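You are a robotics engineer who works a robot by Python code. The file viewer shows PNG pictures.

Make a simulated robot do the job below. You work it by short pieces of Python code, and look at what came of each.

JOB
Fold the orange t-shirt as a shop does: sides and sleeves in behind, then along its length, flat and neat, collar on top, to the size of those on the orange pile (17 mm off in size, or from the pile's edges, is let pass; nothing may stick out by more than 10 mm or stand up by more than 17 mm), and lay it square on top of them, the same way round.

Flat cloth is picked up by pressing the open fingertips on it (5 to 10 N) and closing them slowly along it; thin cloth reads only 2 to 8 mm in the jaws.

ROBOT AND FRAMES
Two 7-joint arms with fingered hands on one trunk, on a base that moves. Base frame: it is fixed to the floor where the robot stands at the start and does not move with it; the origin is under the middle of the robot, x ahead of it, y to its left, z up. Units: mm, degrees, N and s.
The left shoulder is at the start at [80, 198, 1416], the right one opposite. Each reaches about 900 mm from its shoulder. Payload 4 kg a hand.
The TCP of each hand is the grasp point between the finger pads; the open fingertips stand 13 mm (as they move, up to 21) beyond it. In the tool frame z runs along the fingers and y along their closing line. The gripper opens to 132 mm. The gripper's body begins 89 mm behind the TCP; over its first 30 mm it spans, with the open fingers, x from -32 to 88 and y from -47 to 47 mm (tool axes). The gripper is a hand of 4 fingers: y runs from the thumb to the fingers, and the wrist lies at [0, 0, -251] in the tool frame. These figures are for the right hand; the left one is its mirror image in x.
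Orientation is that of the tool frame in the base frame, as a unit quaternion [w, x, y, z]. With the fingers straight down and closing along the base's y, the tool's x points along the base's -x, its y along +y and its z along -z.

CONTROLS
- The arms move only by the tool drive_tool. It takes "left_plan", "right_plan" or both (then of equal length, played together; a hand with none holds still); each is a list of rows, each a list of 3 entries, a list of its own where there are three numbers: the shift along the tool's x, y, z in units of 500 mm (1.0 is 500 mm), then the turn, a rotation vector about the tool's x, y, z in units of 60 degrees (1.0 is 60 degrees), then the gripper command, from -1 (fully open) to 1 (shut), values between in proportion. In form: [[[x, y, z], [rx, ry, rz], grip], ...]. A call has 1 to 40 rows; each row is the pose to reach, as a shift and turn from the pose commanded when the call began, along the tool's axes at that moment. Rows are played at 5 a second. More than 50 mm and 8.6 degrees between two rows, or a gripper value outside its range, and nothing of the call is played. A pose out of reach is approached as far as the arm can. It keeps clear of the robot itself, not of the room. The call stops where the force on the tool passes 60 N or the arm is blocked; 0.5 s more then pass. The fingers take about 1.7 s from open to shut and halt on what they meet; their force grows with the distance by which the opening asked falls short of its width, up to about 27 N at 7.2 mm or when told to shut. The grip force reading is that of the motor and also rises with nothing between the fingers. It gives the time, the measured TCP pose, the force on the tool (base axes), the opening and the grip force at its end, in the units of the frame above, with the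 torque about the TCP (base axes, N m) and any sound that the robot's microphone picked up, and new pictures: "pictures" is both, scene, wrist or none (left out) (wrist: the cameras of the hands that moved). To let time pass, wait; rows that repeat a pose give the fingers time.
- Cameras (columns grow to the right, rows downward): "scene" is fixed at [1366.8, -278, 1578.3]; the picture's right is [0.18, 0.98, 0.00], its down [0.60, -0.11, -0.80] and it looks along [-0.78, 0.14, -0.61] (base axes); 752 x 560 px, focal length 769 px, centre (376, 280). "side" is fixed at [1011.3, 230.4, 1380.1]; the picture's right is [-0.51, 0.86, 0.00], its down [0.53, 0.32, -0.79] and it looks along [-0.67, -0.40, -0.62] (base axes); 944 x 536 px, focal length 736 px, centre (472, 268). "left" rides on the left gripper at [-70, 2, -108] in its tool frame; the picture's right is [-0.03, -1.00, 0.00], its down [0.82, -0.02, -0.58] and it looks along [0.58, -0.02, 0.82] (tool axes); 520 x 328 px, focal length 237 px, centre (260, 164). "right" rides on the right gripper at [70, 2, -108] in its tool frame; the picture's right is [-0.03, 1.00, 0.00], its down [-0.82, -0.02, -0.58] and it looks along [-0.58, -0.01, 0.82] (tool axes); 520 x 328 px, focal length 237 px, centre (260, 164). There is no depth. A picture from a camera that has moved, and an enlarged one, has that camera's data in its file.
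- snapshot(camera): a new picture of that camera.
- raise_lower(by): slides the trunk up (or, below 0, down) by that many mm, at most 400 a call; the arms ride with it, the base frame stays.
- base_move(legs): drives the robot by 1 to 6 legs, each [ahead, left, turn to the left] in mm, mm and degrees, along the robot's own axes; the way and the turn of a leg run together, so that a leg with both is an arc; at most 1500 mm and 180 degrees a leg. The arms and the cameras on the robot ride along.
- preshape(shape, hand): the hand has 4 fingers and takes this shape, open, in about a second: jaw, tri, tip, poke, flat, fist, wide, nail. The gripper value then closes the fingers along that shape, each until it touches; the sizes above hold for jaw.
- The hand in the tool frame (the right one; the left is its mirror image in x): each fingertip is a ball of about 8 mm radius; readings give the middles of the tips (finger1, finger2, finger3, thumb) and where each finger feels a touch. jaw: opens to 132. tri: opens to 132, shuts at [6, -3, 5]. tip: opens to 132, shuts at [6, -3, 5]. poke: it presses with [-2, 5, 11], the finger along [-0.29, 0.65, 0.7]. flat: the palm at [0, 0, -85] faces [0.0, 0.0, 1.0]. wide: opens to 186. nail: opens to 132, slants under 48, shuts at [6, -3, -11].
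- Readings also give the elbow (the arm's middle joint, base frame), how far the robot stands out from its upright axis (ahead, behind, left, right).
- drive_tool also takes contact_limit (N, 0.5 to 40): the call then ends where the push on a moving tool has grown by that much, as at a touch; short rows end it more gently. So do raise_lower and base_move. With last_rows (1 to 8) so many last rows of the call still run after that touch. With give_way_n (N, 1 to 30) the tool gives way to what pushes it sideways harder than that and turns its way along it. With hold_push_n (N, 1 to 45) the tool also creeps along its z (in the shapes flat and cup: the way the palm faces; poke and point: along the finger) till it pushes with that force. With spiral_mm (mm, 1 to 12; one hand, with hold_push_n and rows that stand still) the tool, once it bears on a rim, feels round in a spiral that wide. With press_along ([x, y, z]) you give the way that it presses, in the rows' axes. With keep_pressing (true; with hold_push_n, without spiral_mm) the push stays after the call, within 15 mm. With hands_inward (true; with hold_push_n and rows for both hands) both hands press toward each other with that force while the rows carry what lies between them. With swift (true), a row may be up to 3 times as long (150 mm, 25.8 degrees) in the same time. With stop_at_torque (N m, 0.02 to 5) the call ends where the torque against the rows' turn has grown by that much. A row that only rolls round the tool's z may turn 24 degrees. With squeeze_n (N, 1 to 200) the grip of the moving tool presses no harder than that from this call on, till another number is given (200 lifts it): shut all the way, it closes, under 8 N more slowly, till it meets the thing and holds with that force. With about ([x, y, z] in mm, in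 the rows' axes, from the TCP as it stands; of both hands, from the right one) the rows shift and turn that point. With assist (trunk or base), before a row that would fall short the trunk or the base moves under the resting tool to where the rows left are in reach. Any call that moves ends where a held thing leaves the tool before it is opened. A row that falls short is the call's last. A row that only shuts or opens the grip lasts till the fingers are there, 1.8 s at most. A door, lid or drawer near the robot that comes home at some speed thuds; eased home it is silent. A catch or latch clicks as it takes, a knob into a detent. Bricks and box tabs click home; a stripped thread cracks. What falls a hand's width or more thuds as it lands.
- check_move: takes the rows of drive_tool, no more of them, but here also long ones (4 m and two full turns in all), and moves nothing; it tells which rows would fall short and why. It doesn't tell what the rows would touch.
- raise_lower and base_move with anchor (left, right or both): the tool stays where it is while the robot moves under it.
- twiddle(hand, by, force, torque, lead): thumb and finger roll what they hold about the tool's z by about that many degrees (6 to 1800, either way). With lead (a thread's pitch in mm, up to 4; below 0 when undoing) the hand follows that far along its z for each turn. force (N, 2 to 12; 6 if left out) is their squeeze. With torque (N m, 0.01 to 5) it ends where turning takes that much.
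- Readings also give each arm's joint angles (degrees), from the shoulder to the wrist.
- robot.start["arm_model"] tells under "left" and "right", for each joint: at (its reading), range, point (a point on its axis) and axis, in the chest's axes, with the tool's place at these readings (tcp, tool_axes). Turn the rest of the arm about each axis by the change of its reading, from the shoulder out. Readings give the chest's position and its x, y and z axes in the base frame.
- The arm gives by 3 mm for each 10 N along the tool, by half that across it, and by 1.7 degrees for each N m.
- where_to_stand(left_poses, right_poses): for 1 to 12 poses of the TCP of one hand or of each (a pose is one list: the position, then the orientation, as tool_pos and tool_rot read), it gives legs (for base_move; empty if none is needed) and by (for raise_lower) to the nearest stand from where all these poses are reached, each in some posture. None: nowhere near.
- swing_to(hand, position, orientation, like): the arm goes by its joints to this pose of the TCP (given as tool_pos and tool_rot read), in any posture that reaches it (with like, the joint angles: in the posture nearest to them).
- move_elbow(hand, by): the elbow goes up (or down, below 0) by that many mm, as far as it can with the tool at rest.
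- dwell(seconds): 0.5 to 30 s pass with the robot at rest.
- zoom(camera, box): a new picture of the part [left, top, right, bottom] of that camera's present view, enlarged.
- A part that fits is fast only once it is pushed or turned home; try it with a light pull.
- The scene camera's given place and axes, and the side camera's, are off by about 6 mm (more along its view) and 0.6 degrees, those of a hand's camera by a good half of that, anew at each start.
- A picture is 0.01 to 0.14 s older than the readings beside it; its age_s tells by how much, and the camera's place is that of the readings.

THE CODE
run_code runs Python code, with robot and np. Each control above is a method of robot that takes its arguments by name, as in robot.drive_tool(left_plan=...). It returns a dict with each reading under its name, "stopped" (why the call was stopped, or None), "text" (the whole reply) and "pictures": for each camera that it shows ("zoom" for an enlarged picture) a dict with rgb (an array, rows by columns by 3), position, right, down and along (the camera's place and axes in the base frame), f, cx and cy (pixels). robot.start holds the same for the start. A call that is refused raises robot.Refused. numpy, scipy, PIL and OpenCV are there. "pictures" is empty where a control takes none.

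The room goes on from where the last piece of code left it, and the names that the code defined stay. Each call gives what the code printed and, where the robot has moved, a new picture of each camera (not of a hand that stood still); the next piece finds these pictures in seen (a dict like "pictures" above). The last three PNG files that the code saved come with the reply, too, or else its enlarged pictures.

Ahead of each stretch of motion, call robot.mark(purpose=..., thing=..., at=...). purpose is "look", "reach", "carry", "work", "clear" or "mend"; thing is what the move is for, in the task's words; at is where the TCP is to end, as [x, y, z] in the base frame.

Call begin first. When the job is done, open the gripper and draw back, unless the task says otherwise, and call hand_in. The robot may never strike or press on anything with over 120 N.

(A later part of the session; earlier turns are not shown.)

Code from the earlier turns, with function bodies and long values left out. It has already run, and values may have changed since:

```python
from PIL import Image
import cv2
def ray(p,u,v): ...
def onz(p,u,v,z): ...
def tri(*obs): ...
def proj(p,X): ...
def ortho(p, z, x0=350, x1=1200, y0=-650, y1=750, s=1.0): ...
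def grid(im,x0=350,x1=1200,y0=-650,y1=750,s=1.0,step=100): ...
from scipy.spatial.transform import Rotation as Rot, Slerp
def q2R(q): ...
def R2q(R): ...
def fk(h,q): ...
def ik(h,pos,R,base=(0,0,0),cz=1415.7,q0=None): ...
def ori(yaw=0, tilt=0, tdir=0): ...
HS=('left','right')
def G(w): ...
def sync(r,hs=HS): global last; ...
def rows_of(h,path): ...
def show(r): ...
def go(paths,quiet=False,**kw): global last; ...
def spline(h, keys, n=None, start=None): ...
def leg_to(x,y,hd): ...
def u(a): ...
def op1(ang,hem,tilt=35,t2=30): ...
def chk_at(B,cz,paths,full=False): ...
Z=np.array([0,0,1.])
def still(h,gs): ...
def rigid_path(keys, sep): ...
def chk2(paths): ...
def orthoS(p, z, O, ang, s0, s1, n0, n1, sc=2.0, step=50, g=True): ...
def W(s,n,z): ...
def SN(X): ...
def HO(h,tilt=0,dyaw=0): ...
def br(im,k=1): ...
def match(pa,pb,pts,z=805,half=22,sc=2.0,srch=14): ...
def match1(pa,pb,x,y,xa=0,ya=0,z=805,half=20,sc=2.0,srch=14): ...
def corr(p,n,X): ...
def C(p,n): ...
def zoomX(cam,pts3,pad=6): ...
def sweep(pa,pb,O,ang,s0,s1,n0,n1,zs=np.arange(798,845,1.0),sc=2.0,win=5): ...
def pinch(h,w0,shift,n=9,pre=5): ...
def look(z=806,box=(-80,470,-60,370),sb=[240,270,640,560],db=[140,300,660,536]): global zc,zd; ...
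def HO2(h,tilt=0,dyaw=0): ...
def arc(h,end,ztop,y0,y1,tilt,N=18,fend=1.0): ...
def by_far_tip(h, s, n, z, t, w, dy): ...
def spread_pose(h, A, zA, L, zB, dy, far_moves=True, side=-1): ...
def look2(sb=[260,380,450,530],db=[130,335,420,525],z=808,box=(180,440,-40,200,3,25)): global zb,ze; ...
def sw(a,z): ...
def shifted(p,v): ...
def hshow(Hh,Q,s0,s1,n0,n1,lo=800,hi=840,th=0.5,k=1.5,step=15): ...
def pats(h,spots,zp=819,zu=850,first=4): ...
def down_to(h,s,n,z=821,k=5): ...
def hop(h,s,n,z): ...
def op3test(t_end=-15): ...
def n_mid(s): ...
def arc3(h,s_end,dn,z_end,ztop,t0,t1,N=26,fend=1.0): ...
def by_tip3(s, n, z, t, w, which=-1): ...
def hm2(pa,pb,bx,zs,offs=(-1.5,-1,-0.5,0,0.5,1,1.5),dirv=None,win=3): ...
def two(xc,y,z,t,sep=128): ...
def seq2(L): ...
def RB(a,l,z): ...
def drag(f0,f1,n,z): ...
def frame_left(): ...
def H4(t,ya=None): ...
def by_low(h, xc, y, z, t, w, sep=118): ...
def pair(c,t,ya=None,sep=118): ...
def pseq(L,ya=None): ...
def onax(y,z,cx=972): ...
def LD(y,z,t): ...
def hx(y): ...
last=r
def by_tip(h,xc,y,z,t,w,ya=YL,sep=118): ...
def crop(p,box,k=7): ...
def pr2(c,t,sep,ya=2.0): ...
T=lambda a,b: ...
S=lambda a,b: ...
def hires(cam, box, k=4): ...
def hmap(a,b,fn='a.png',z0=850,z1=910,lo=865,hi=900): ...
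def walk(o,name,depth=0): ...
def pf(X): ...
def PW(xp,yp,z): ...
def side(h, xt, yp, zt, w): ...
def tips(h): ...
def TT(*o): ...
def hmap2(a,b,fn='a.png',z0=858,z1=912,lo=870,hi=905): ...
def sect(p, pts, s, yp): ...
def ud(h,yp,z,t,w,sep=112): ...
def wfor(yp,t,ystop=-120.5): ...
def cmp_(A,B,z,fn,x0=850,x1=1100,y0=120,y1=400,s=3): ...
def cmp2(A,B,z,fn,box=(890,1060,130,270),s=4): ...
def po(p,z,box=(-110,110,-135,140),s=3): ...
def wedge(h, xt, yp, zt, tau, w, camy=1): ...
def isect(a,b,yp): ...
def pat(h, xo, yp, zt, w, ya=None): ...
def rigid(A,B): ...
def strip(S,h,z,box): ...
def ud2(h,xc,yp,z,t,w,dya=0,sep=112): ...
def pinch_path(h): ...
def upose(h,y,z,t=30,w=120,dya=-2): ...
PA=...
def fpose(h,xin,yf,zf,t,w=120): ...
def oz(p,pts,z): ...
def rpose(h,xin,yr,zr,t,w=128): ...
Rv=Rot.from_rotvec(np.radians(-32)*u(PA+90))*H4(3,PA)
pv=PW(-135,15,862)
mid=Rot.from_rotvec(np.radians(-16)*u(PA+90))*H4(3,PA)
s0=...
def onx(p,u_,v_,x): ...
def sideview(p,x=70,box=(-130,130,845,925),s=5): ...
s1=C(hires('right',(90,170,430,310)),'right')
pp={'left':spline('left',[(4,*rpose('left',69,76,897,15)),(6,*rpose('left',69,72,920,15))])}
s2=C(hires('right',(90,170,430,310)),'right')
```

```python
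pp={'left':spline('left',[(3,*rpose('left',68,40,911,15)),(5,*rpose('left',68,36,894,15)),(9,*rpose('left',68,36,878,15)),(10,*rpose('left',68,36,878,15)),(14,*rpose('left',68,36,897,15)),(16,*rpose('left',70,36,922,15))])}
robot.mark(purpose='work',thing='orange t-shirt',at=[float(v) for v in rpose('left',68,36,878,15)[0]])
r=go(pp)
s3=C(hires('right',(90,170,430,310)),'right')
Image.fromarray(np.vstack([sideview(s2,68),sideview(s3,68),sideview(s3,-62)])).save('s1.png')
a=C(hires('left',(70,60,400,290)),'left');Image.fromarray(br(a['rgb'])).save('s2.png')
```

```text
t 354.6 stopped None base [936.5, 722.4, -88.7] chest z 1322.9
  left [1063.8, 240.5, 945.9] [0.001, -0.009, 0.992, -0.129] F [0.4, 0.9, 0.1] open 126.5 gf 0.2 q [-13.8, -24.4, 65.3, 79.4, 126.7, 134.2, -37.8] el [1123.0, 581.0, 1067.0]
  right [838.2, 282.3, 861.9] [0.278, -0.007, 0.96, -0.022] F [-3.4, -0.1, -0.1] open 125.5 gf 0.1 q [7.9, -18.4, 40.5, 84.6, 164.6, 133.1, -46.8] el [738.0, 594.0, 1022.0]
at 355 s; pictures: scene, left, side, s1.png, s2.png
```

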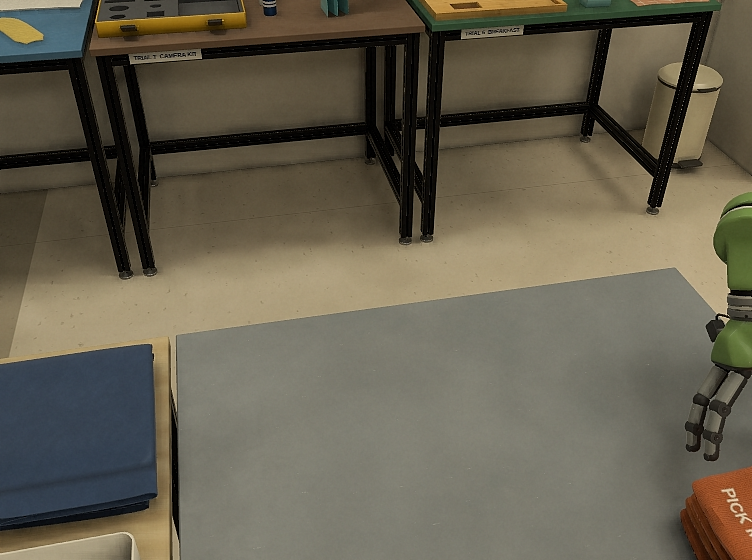

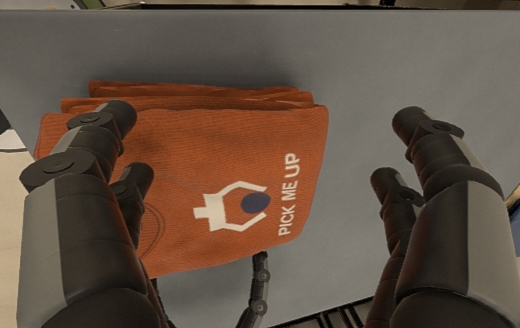

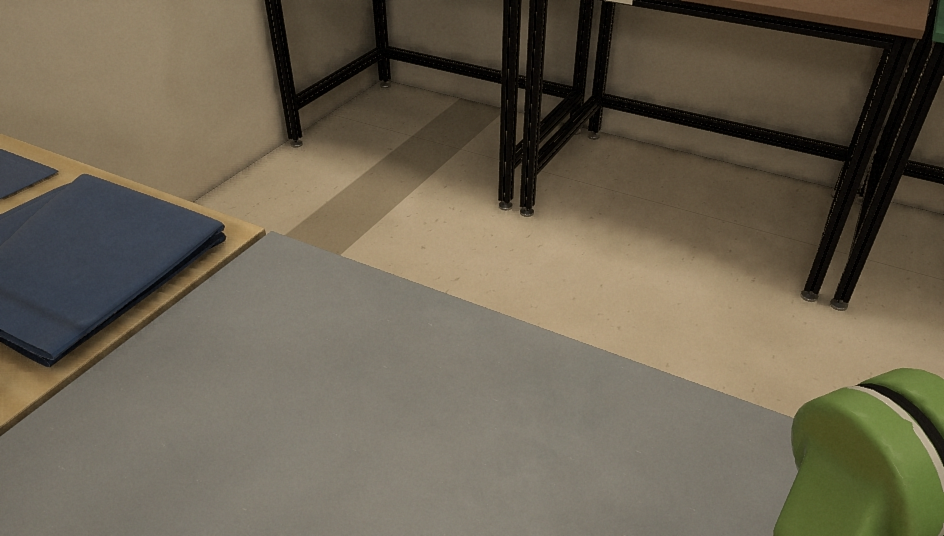

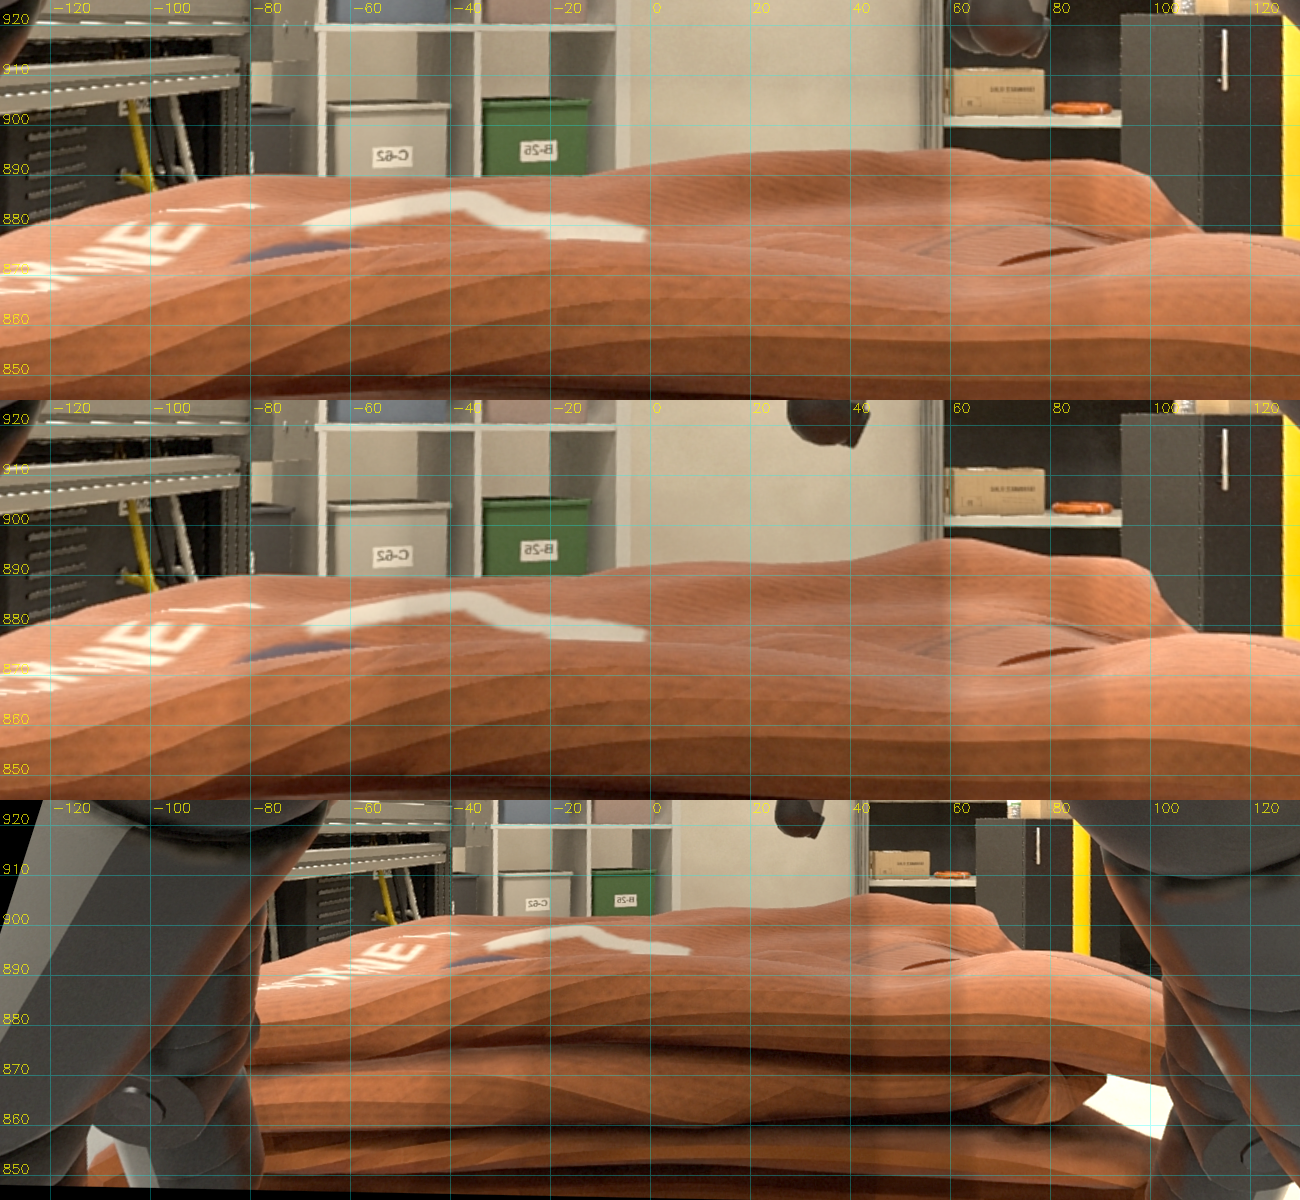

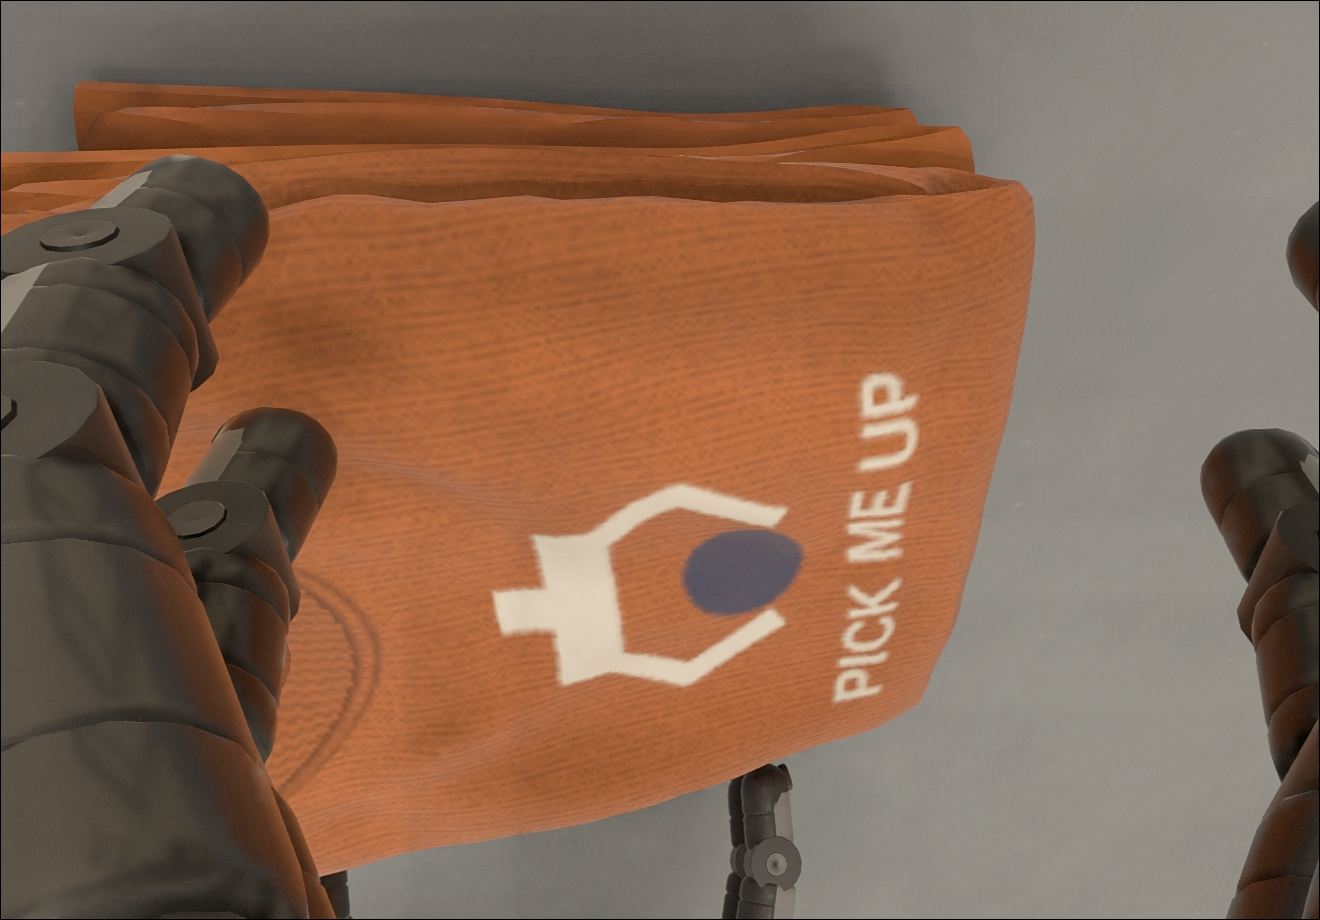

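```python
pp={'left':spline('left',[(3,*rpose('left',69,56,909,15)),(5,*rpose('left',69,59,893,15)),(9,*rpose('left',69,62,878,15)),(11,*rpose('left',69,67,878,15)),(15,*rpose('left',69,69,897,15)),(17,*rpose('left',72,66,922,15))])}
robot.mark(purpose='work',thing='orange t-shirt',at=[float(v) for v in rpose('left',69,67,878,15)[0]])
r=go(pp)
s4=C(hires('right',(90,170,430,310)),'right')
Image.fromarray(np.vstack([sideview(s3,68),sideview(s4,68),sideview(s4,-62)])).save('s1.png')
```

```text
t 358.4 stopped None base [936.5, 722.4, -88.7] chest z 1322.9
  left [1065.2, 270.6, 946.5] [0.001, -0.009, 0.992, -0.129] F [-0.2, 0.8, 0.6] open 126.9 gf 0.1 q [-14.7, -31.1, 66.7, 85.6, 125.4, 135.7, -38.1] el [1129.0, 609.0, 1064.0]
  right [838.2, 282.2, 861.9] [0.278, -0.007, 0.96, -0.022] F [-2.0, 0.6, 0.7] open 125.5 gf 0.1 q [7.9, -18.3, 40.5, 84.5, 164.6, 133.1, -46.8] el [738.0, 594.0, 1022.0]
at 358 s; pictures: scene, left, side, s1.png
```

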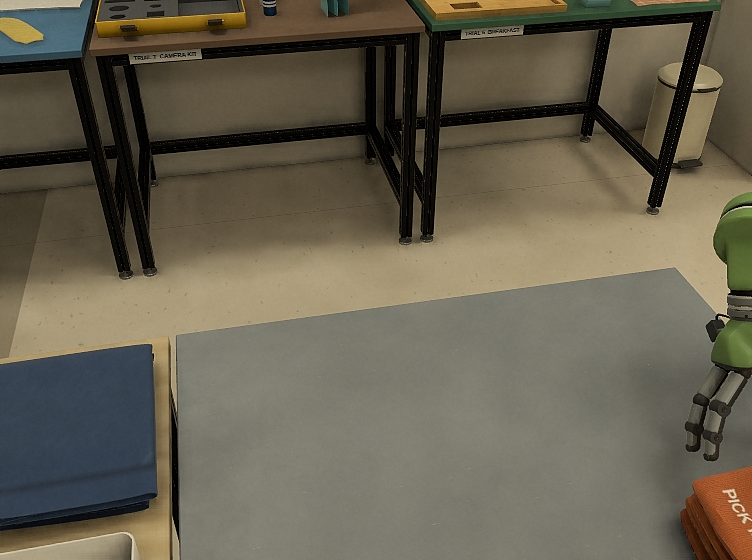

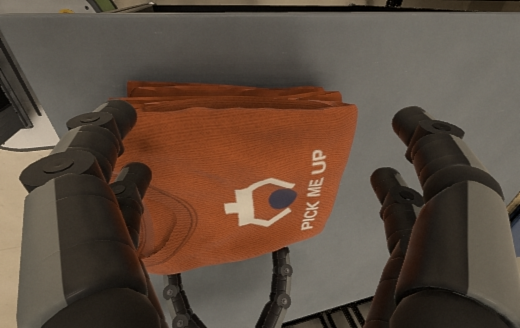

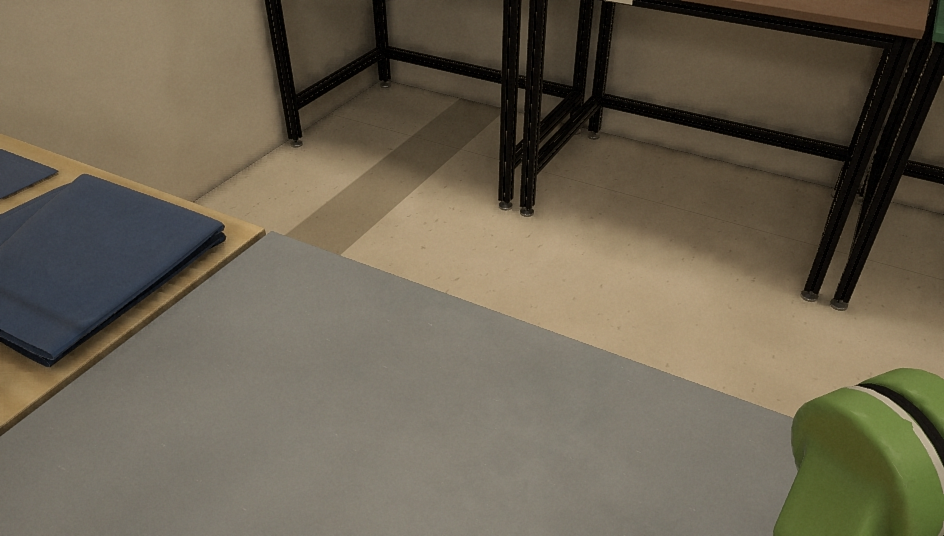

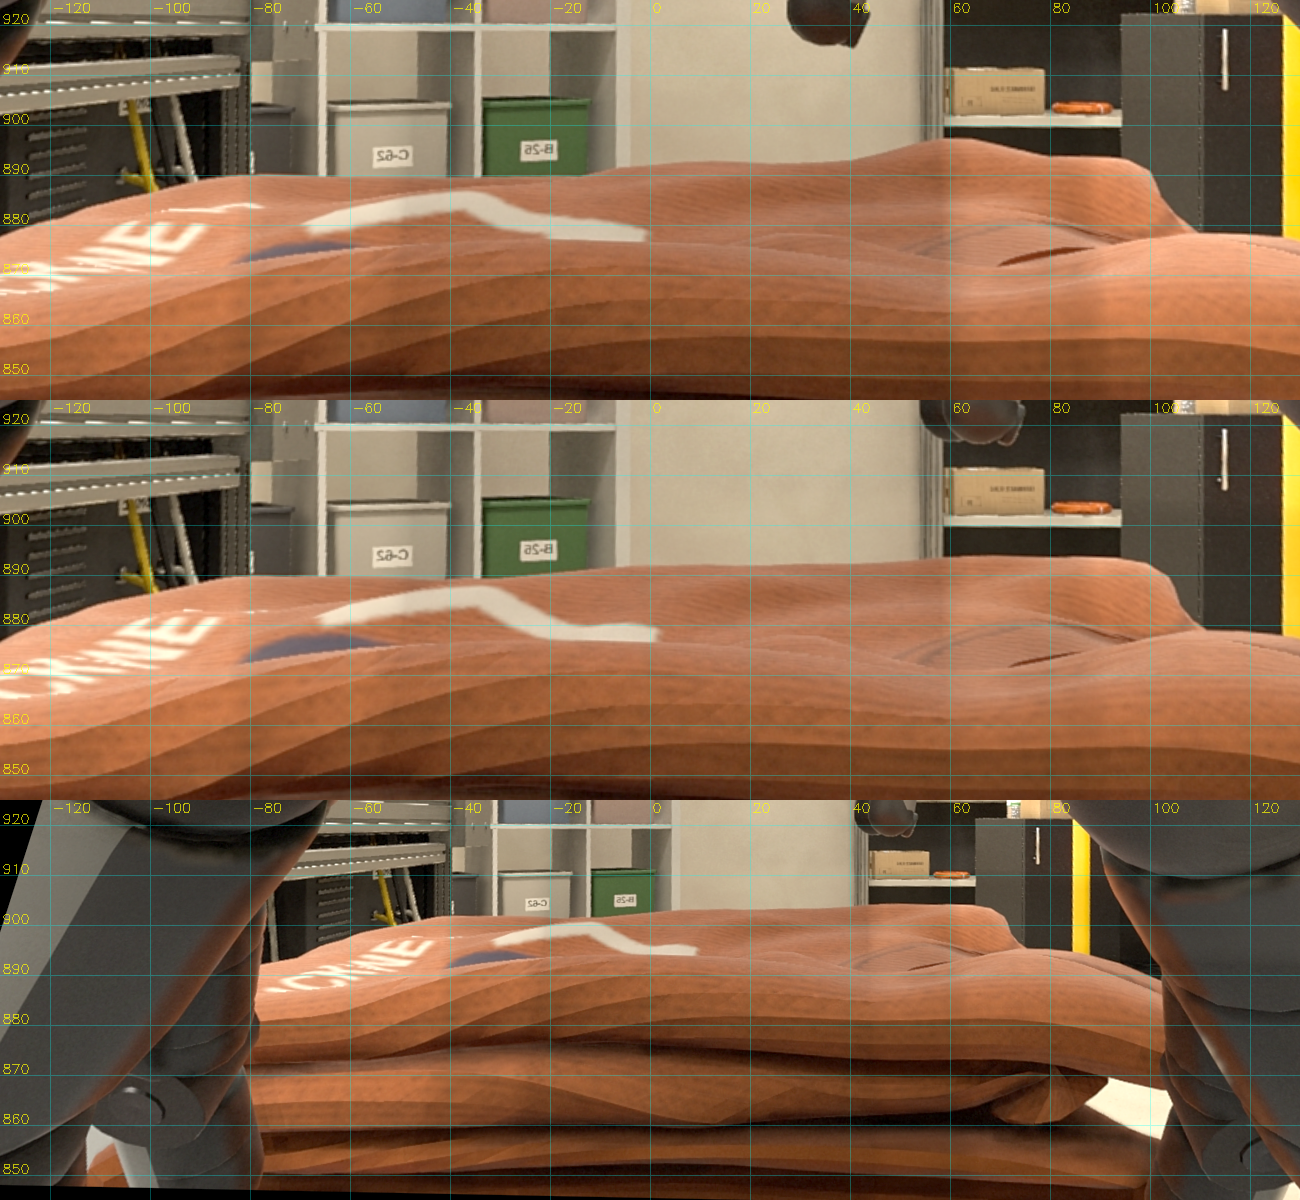

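```python
V=pair(PW(0,4,975),3,PA,215)
pp={'right':spline('right',[(5,PW(-135,10,930),mid,G(128)),(9,V['right'][0],V['right'][1],G(128))]),
    'left':spline('left',[(9,V['left'][0],V['left'][1],G(128))])}
if chk2(pp):
    robot.mark(purpose='clear',thing='orange t-shirt',at=[float(v) for v in V['left'][0]])
    r=go(pp)
    vl4=C(hires('left',(110,66,410,272)),'left');vr4=C(hires('right',(110,66,410,272)),'right')
    Image.fromarray(br(vl4['rgb'])).save('s1.png');Image.fromarray(br(vr4['rgb'])).save('s2.png')
    Image.fromarray(np.hstack([po(vl4,880,(-115,115,-135,140)),po(vr4,880,(-115,115,-135,140))])).save('s3.png')
```

```text
ok
t 360.8 stopped None base [936.5, 722.4, -88.7] chest z 1326.5
  left [1082.7, 277.2, 976.0] [-0.002, -0.01, 1.0, -0.024] F [0.8, 1.9, 0.3] open 126.9 gf 0.1 q [-10.1, -30.0, 85.4, 62.8, 113.8, 154.8, -56.3] el [1127.0, 574.0, 1115.0]
  right [866.3, 271.7, 975.3] [-0.001, -0.011, 1.0, -0.026] F [-3.3, 0.0, -0.4] open 125.5 gf 0.2 q [-17.9, -22.6, 76.1, 67.7, 104.4, 164.1, -57.0] el [773.0, 551.0, 1100.0]
at 361 s; pictures: scene, right, left, side, s1.png, s2.png, s3.png
```

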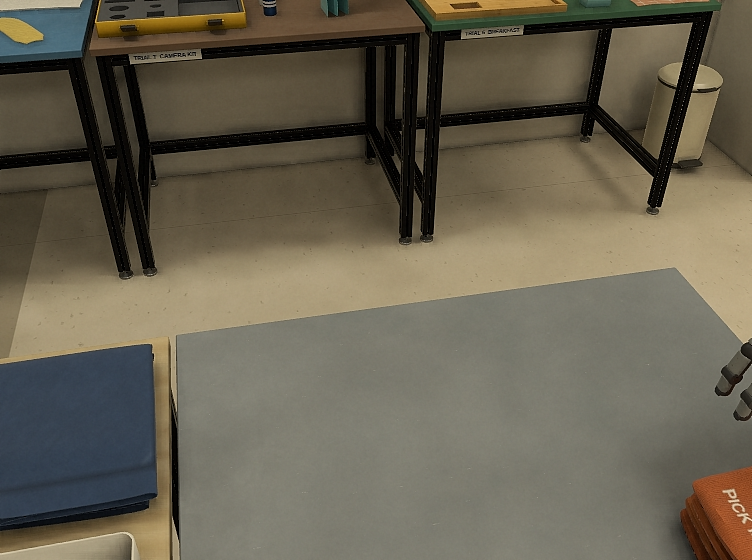

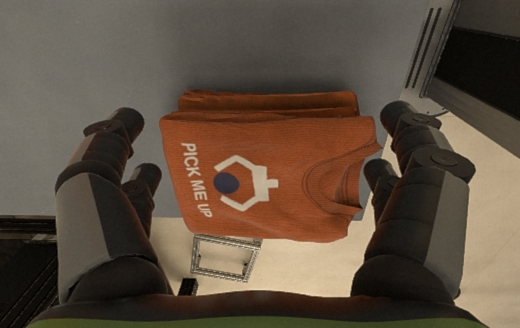

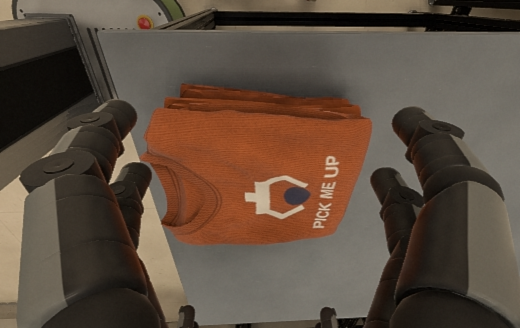

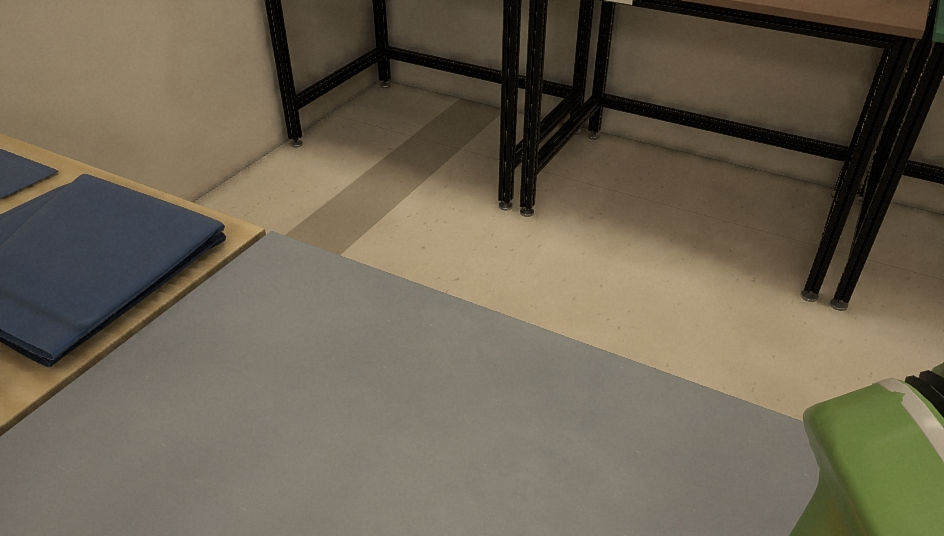

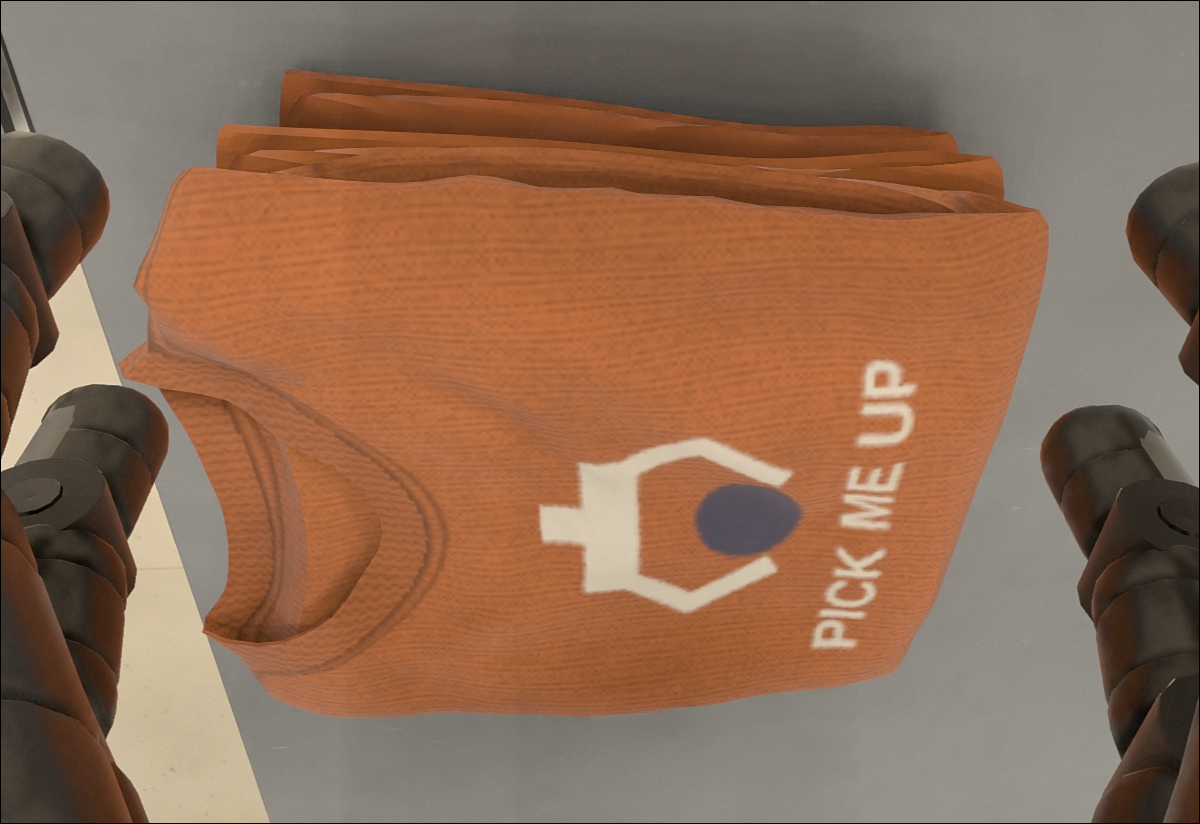

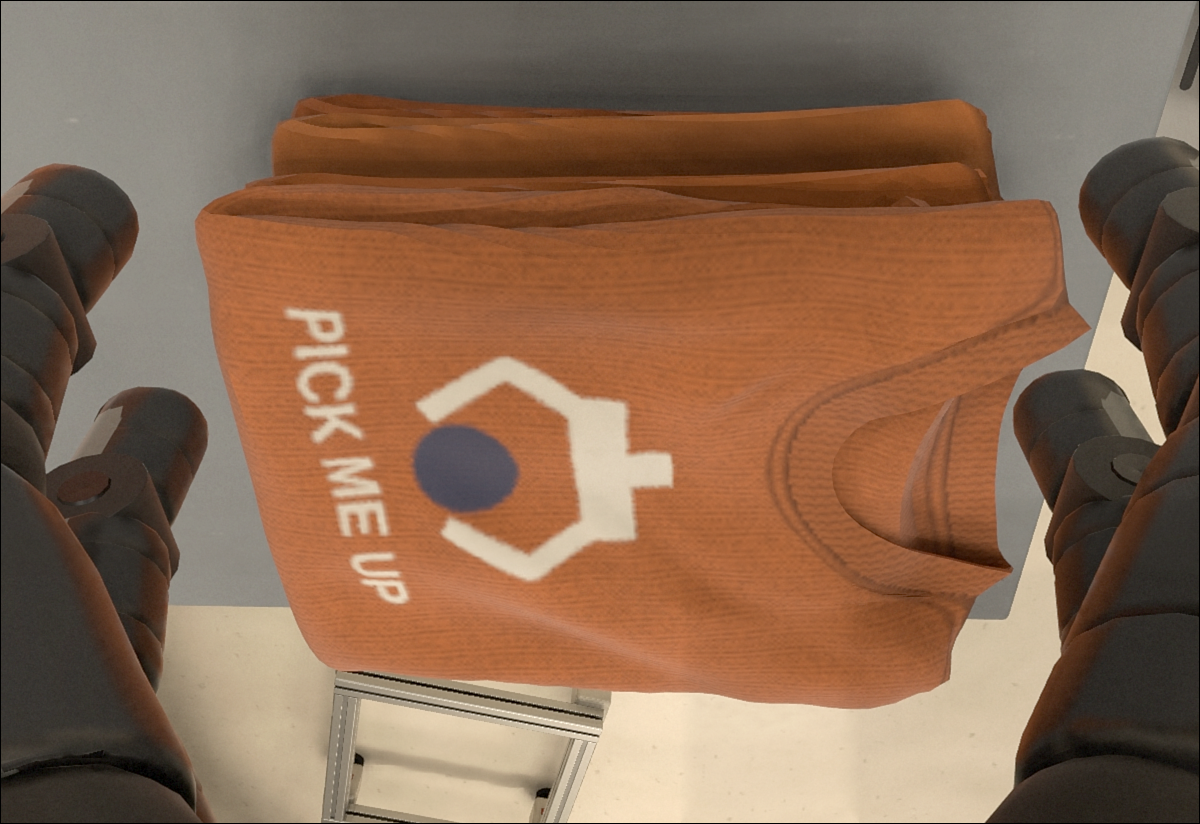

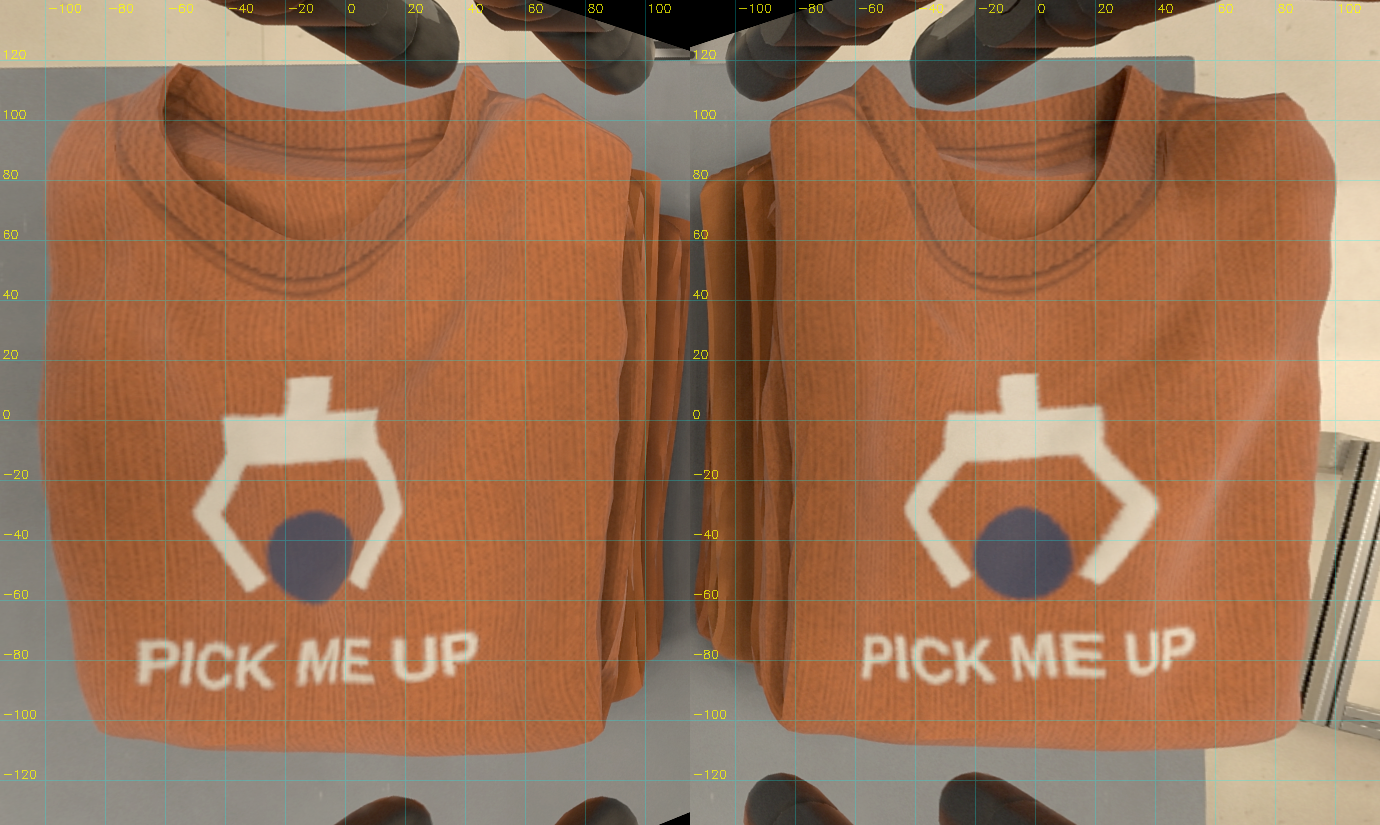

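```python
for k,(a_,b_) in {'far collar tip':((120,364),(1012,570)),'near collar tip':((203,630),(1090,327)),'logo far':((541,506),(672,486)),'logo near':((542,543),(671,454))}.items(): print(k,TT((vl4,*a_,1),(vr4,*b_,1)))
print('nose L',oz(vl4,[(1047,230),(1036,330),(1003,440),(968,520),(930,620),(897,668)],874))
print('nose R',oz(vr4,[(197,222),(214,330),(246,450),(277,560),(308,640)],874))
print('far upper edge',oz(vl4,[(187,169),(380,182),(470,176),(620,189),(800,209),(950,213)],882))
print('far lower edge',oz(vl4,[(290,170),(350,153),(450,147),(600,156),(800,174),(960,193)],868))
print('near upper edge',oz(vr4,[(1047,202),(900,207),(750,210),(550,228),(350,219),(230,213)],882))
print('near lower edge',oz(vr4,[(250,191),(330,184),(500,188),(630,188),(760,205),(910,197)],868))
print('top slab',oz(vl4,[(222,126)],845.6),oz(vl4,[(992,157)],853),oz(vr4,[(968,165)],859),oz(vr4,[(266,180)],854))
print('bottom',oz(vl4,[(289,70)],802.6),oz(vl4,[(948,132)],812),oz(vr4,[(303,99)],812))
```

```text
far collar tip ([38.8, 122.0, 872.4], [0.1, 0.1])
near collar tip ([-54.4, 118.3, 880.1], [0.2, 0.2])
logo far ([-2.2, 14.7, 883.2], [0.7, 0.7])
logo near ([-15.2, 14.4, 884.6], [0.5, 0.5])
nose L [[78.1, -110.5], [49.3, -116.3], [12.4, -117.7], [-18.5, -115.4], [-63.6, -114.0], [-88.0, -108.0]]
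nose R [[-79.3, -106.1], [-47.2, -110.2], [-5.2, -111.5], [40.9, -112.4], [80.1, -110.1]]
far upper edge [[95.8, 89.5], [93.0, 48.5], [94.5, 28.7], [91.7, -4.5], [87.0, -46.1], [86.2, -81.4]]
far lower edge [[89.9, 71.5], [94.1, 57.2], [95.7, 34.2], [93.8, -0.6], [89.7, -48.8], [85.0, -89.1]]
near upper edge [[-88.7, 98.9], [-87.4, 66.2], [-86.6, 31.9], [-81.8, -15.3], [-84.0, -63.6], [-85.5, -92.9]]
near lower edge [[-85.1, -93.1], [-87.0, -72.0], [-86.0, -29.0], [-86.0, 3.4], [-81.5, 35.7], [-83.7, 71.9]]
top slab [[92.1, 92.7]] [[88.4, -102.1]] [[-88.3, 87.2]] [[-82.2, -94.6]]
bottom [[93.1, 85.4]] [[79.9, -107.1]] [[-90.2, -96.1]]
at 361 s; pictures: none, as the robot has not moved
```

```python
def npose(h,xc,y,z,t=4): return ud2(h,xc,y,z,t,128,0,sep=106)
pp={h:spline(h,[(6,*ud2(h,0,-70,945,4,128,0,sep=140)),(10,*npose(h,0,-130,905)),(13,*npose(h,0,-133,872))]) for h in HS}
chk2(pp)
for cz in (1326,1290): chk_at(tuple(last['robot x, y, heading']),cz,{h:[npose(h,0,-133,872)[:2],npose(h,0,-113,872)[:2],npose(h,32,-113,872)[:2]] for h in HS})
```

```text
ok
(936.5, 722.4, -88.7) 1326 ok
(936.5, 722.4, -88.7) 1290 ok
at 361 s; pictures: scene, side
```

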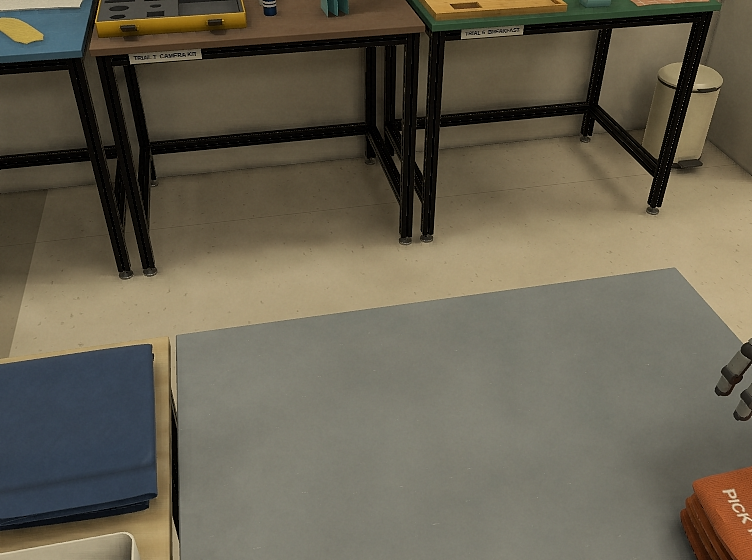

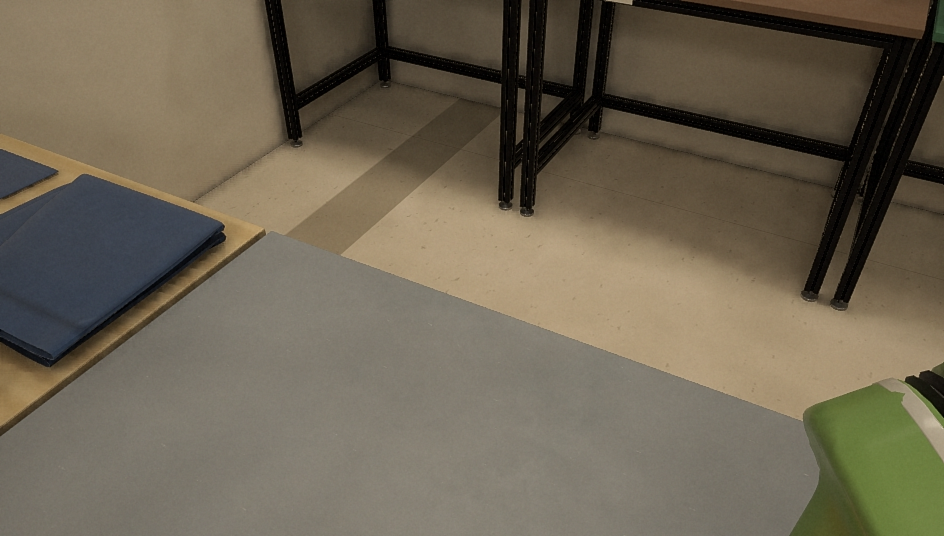

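```python
robot.mark(purpose='reach',thing='orange t-shirt',at=[float(v) for v in npose('left',0,-133,872)[0]])
r=go(pp)
for h in HS: print(h,tips(h))
n0l=C(hires('left',(0,20,260,290)),'left');n0r=C(hires('right',(260,20,520,290)),'right')
Image.fromarray(br(n0l['rgb'])).save('s1.png');Image.fromarray(br(n0r['rgb'])).save('s2.png')
```

```text
t 363.9 stopped None base [936.5, 722.3, -88.7] chest z 1323.8
  left [1031.8, 67.2, 881.3] [-0.001, -0.01, 0.999, -0.033] F [0.6, 0.3, 0.3] open 126.9 gf 0.0 q [-12.2, 35.4, 26.7, 33.5, 142.8, 111.9, -24.6] el [1089.0, 390.0, 1140.0]
  right [926.5, 63.9, 881.3] [0.002, -0.012, 0.999, -0.035] F [-1.8, 0.5, 0.6] open 125.5 gf 0.0 q [-16.8, 40.7, 21.0, 32.3, 143.7, 109.4, -18.4] el [829.0, 377.0, 1149.0]
left [[71.2, -133.9, 872.1], [35.3, -132.5, 871.3], [34.3, -277.6, 881.3], [71.5, -276.7, 881.3]]
right [[-71.1, -133.4, 870.7], [-35.1, -134.6, 871.2], [-34.6, -277.8, 880.6], [-70.8, -277.8, 881.8]]
at 364 s; pictures: scene, right, left, side, s1.png, s2.png
```

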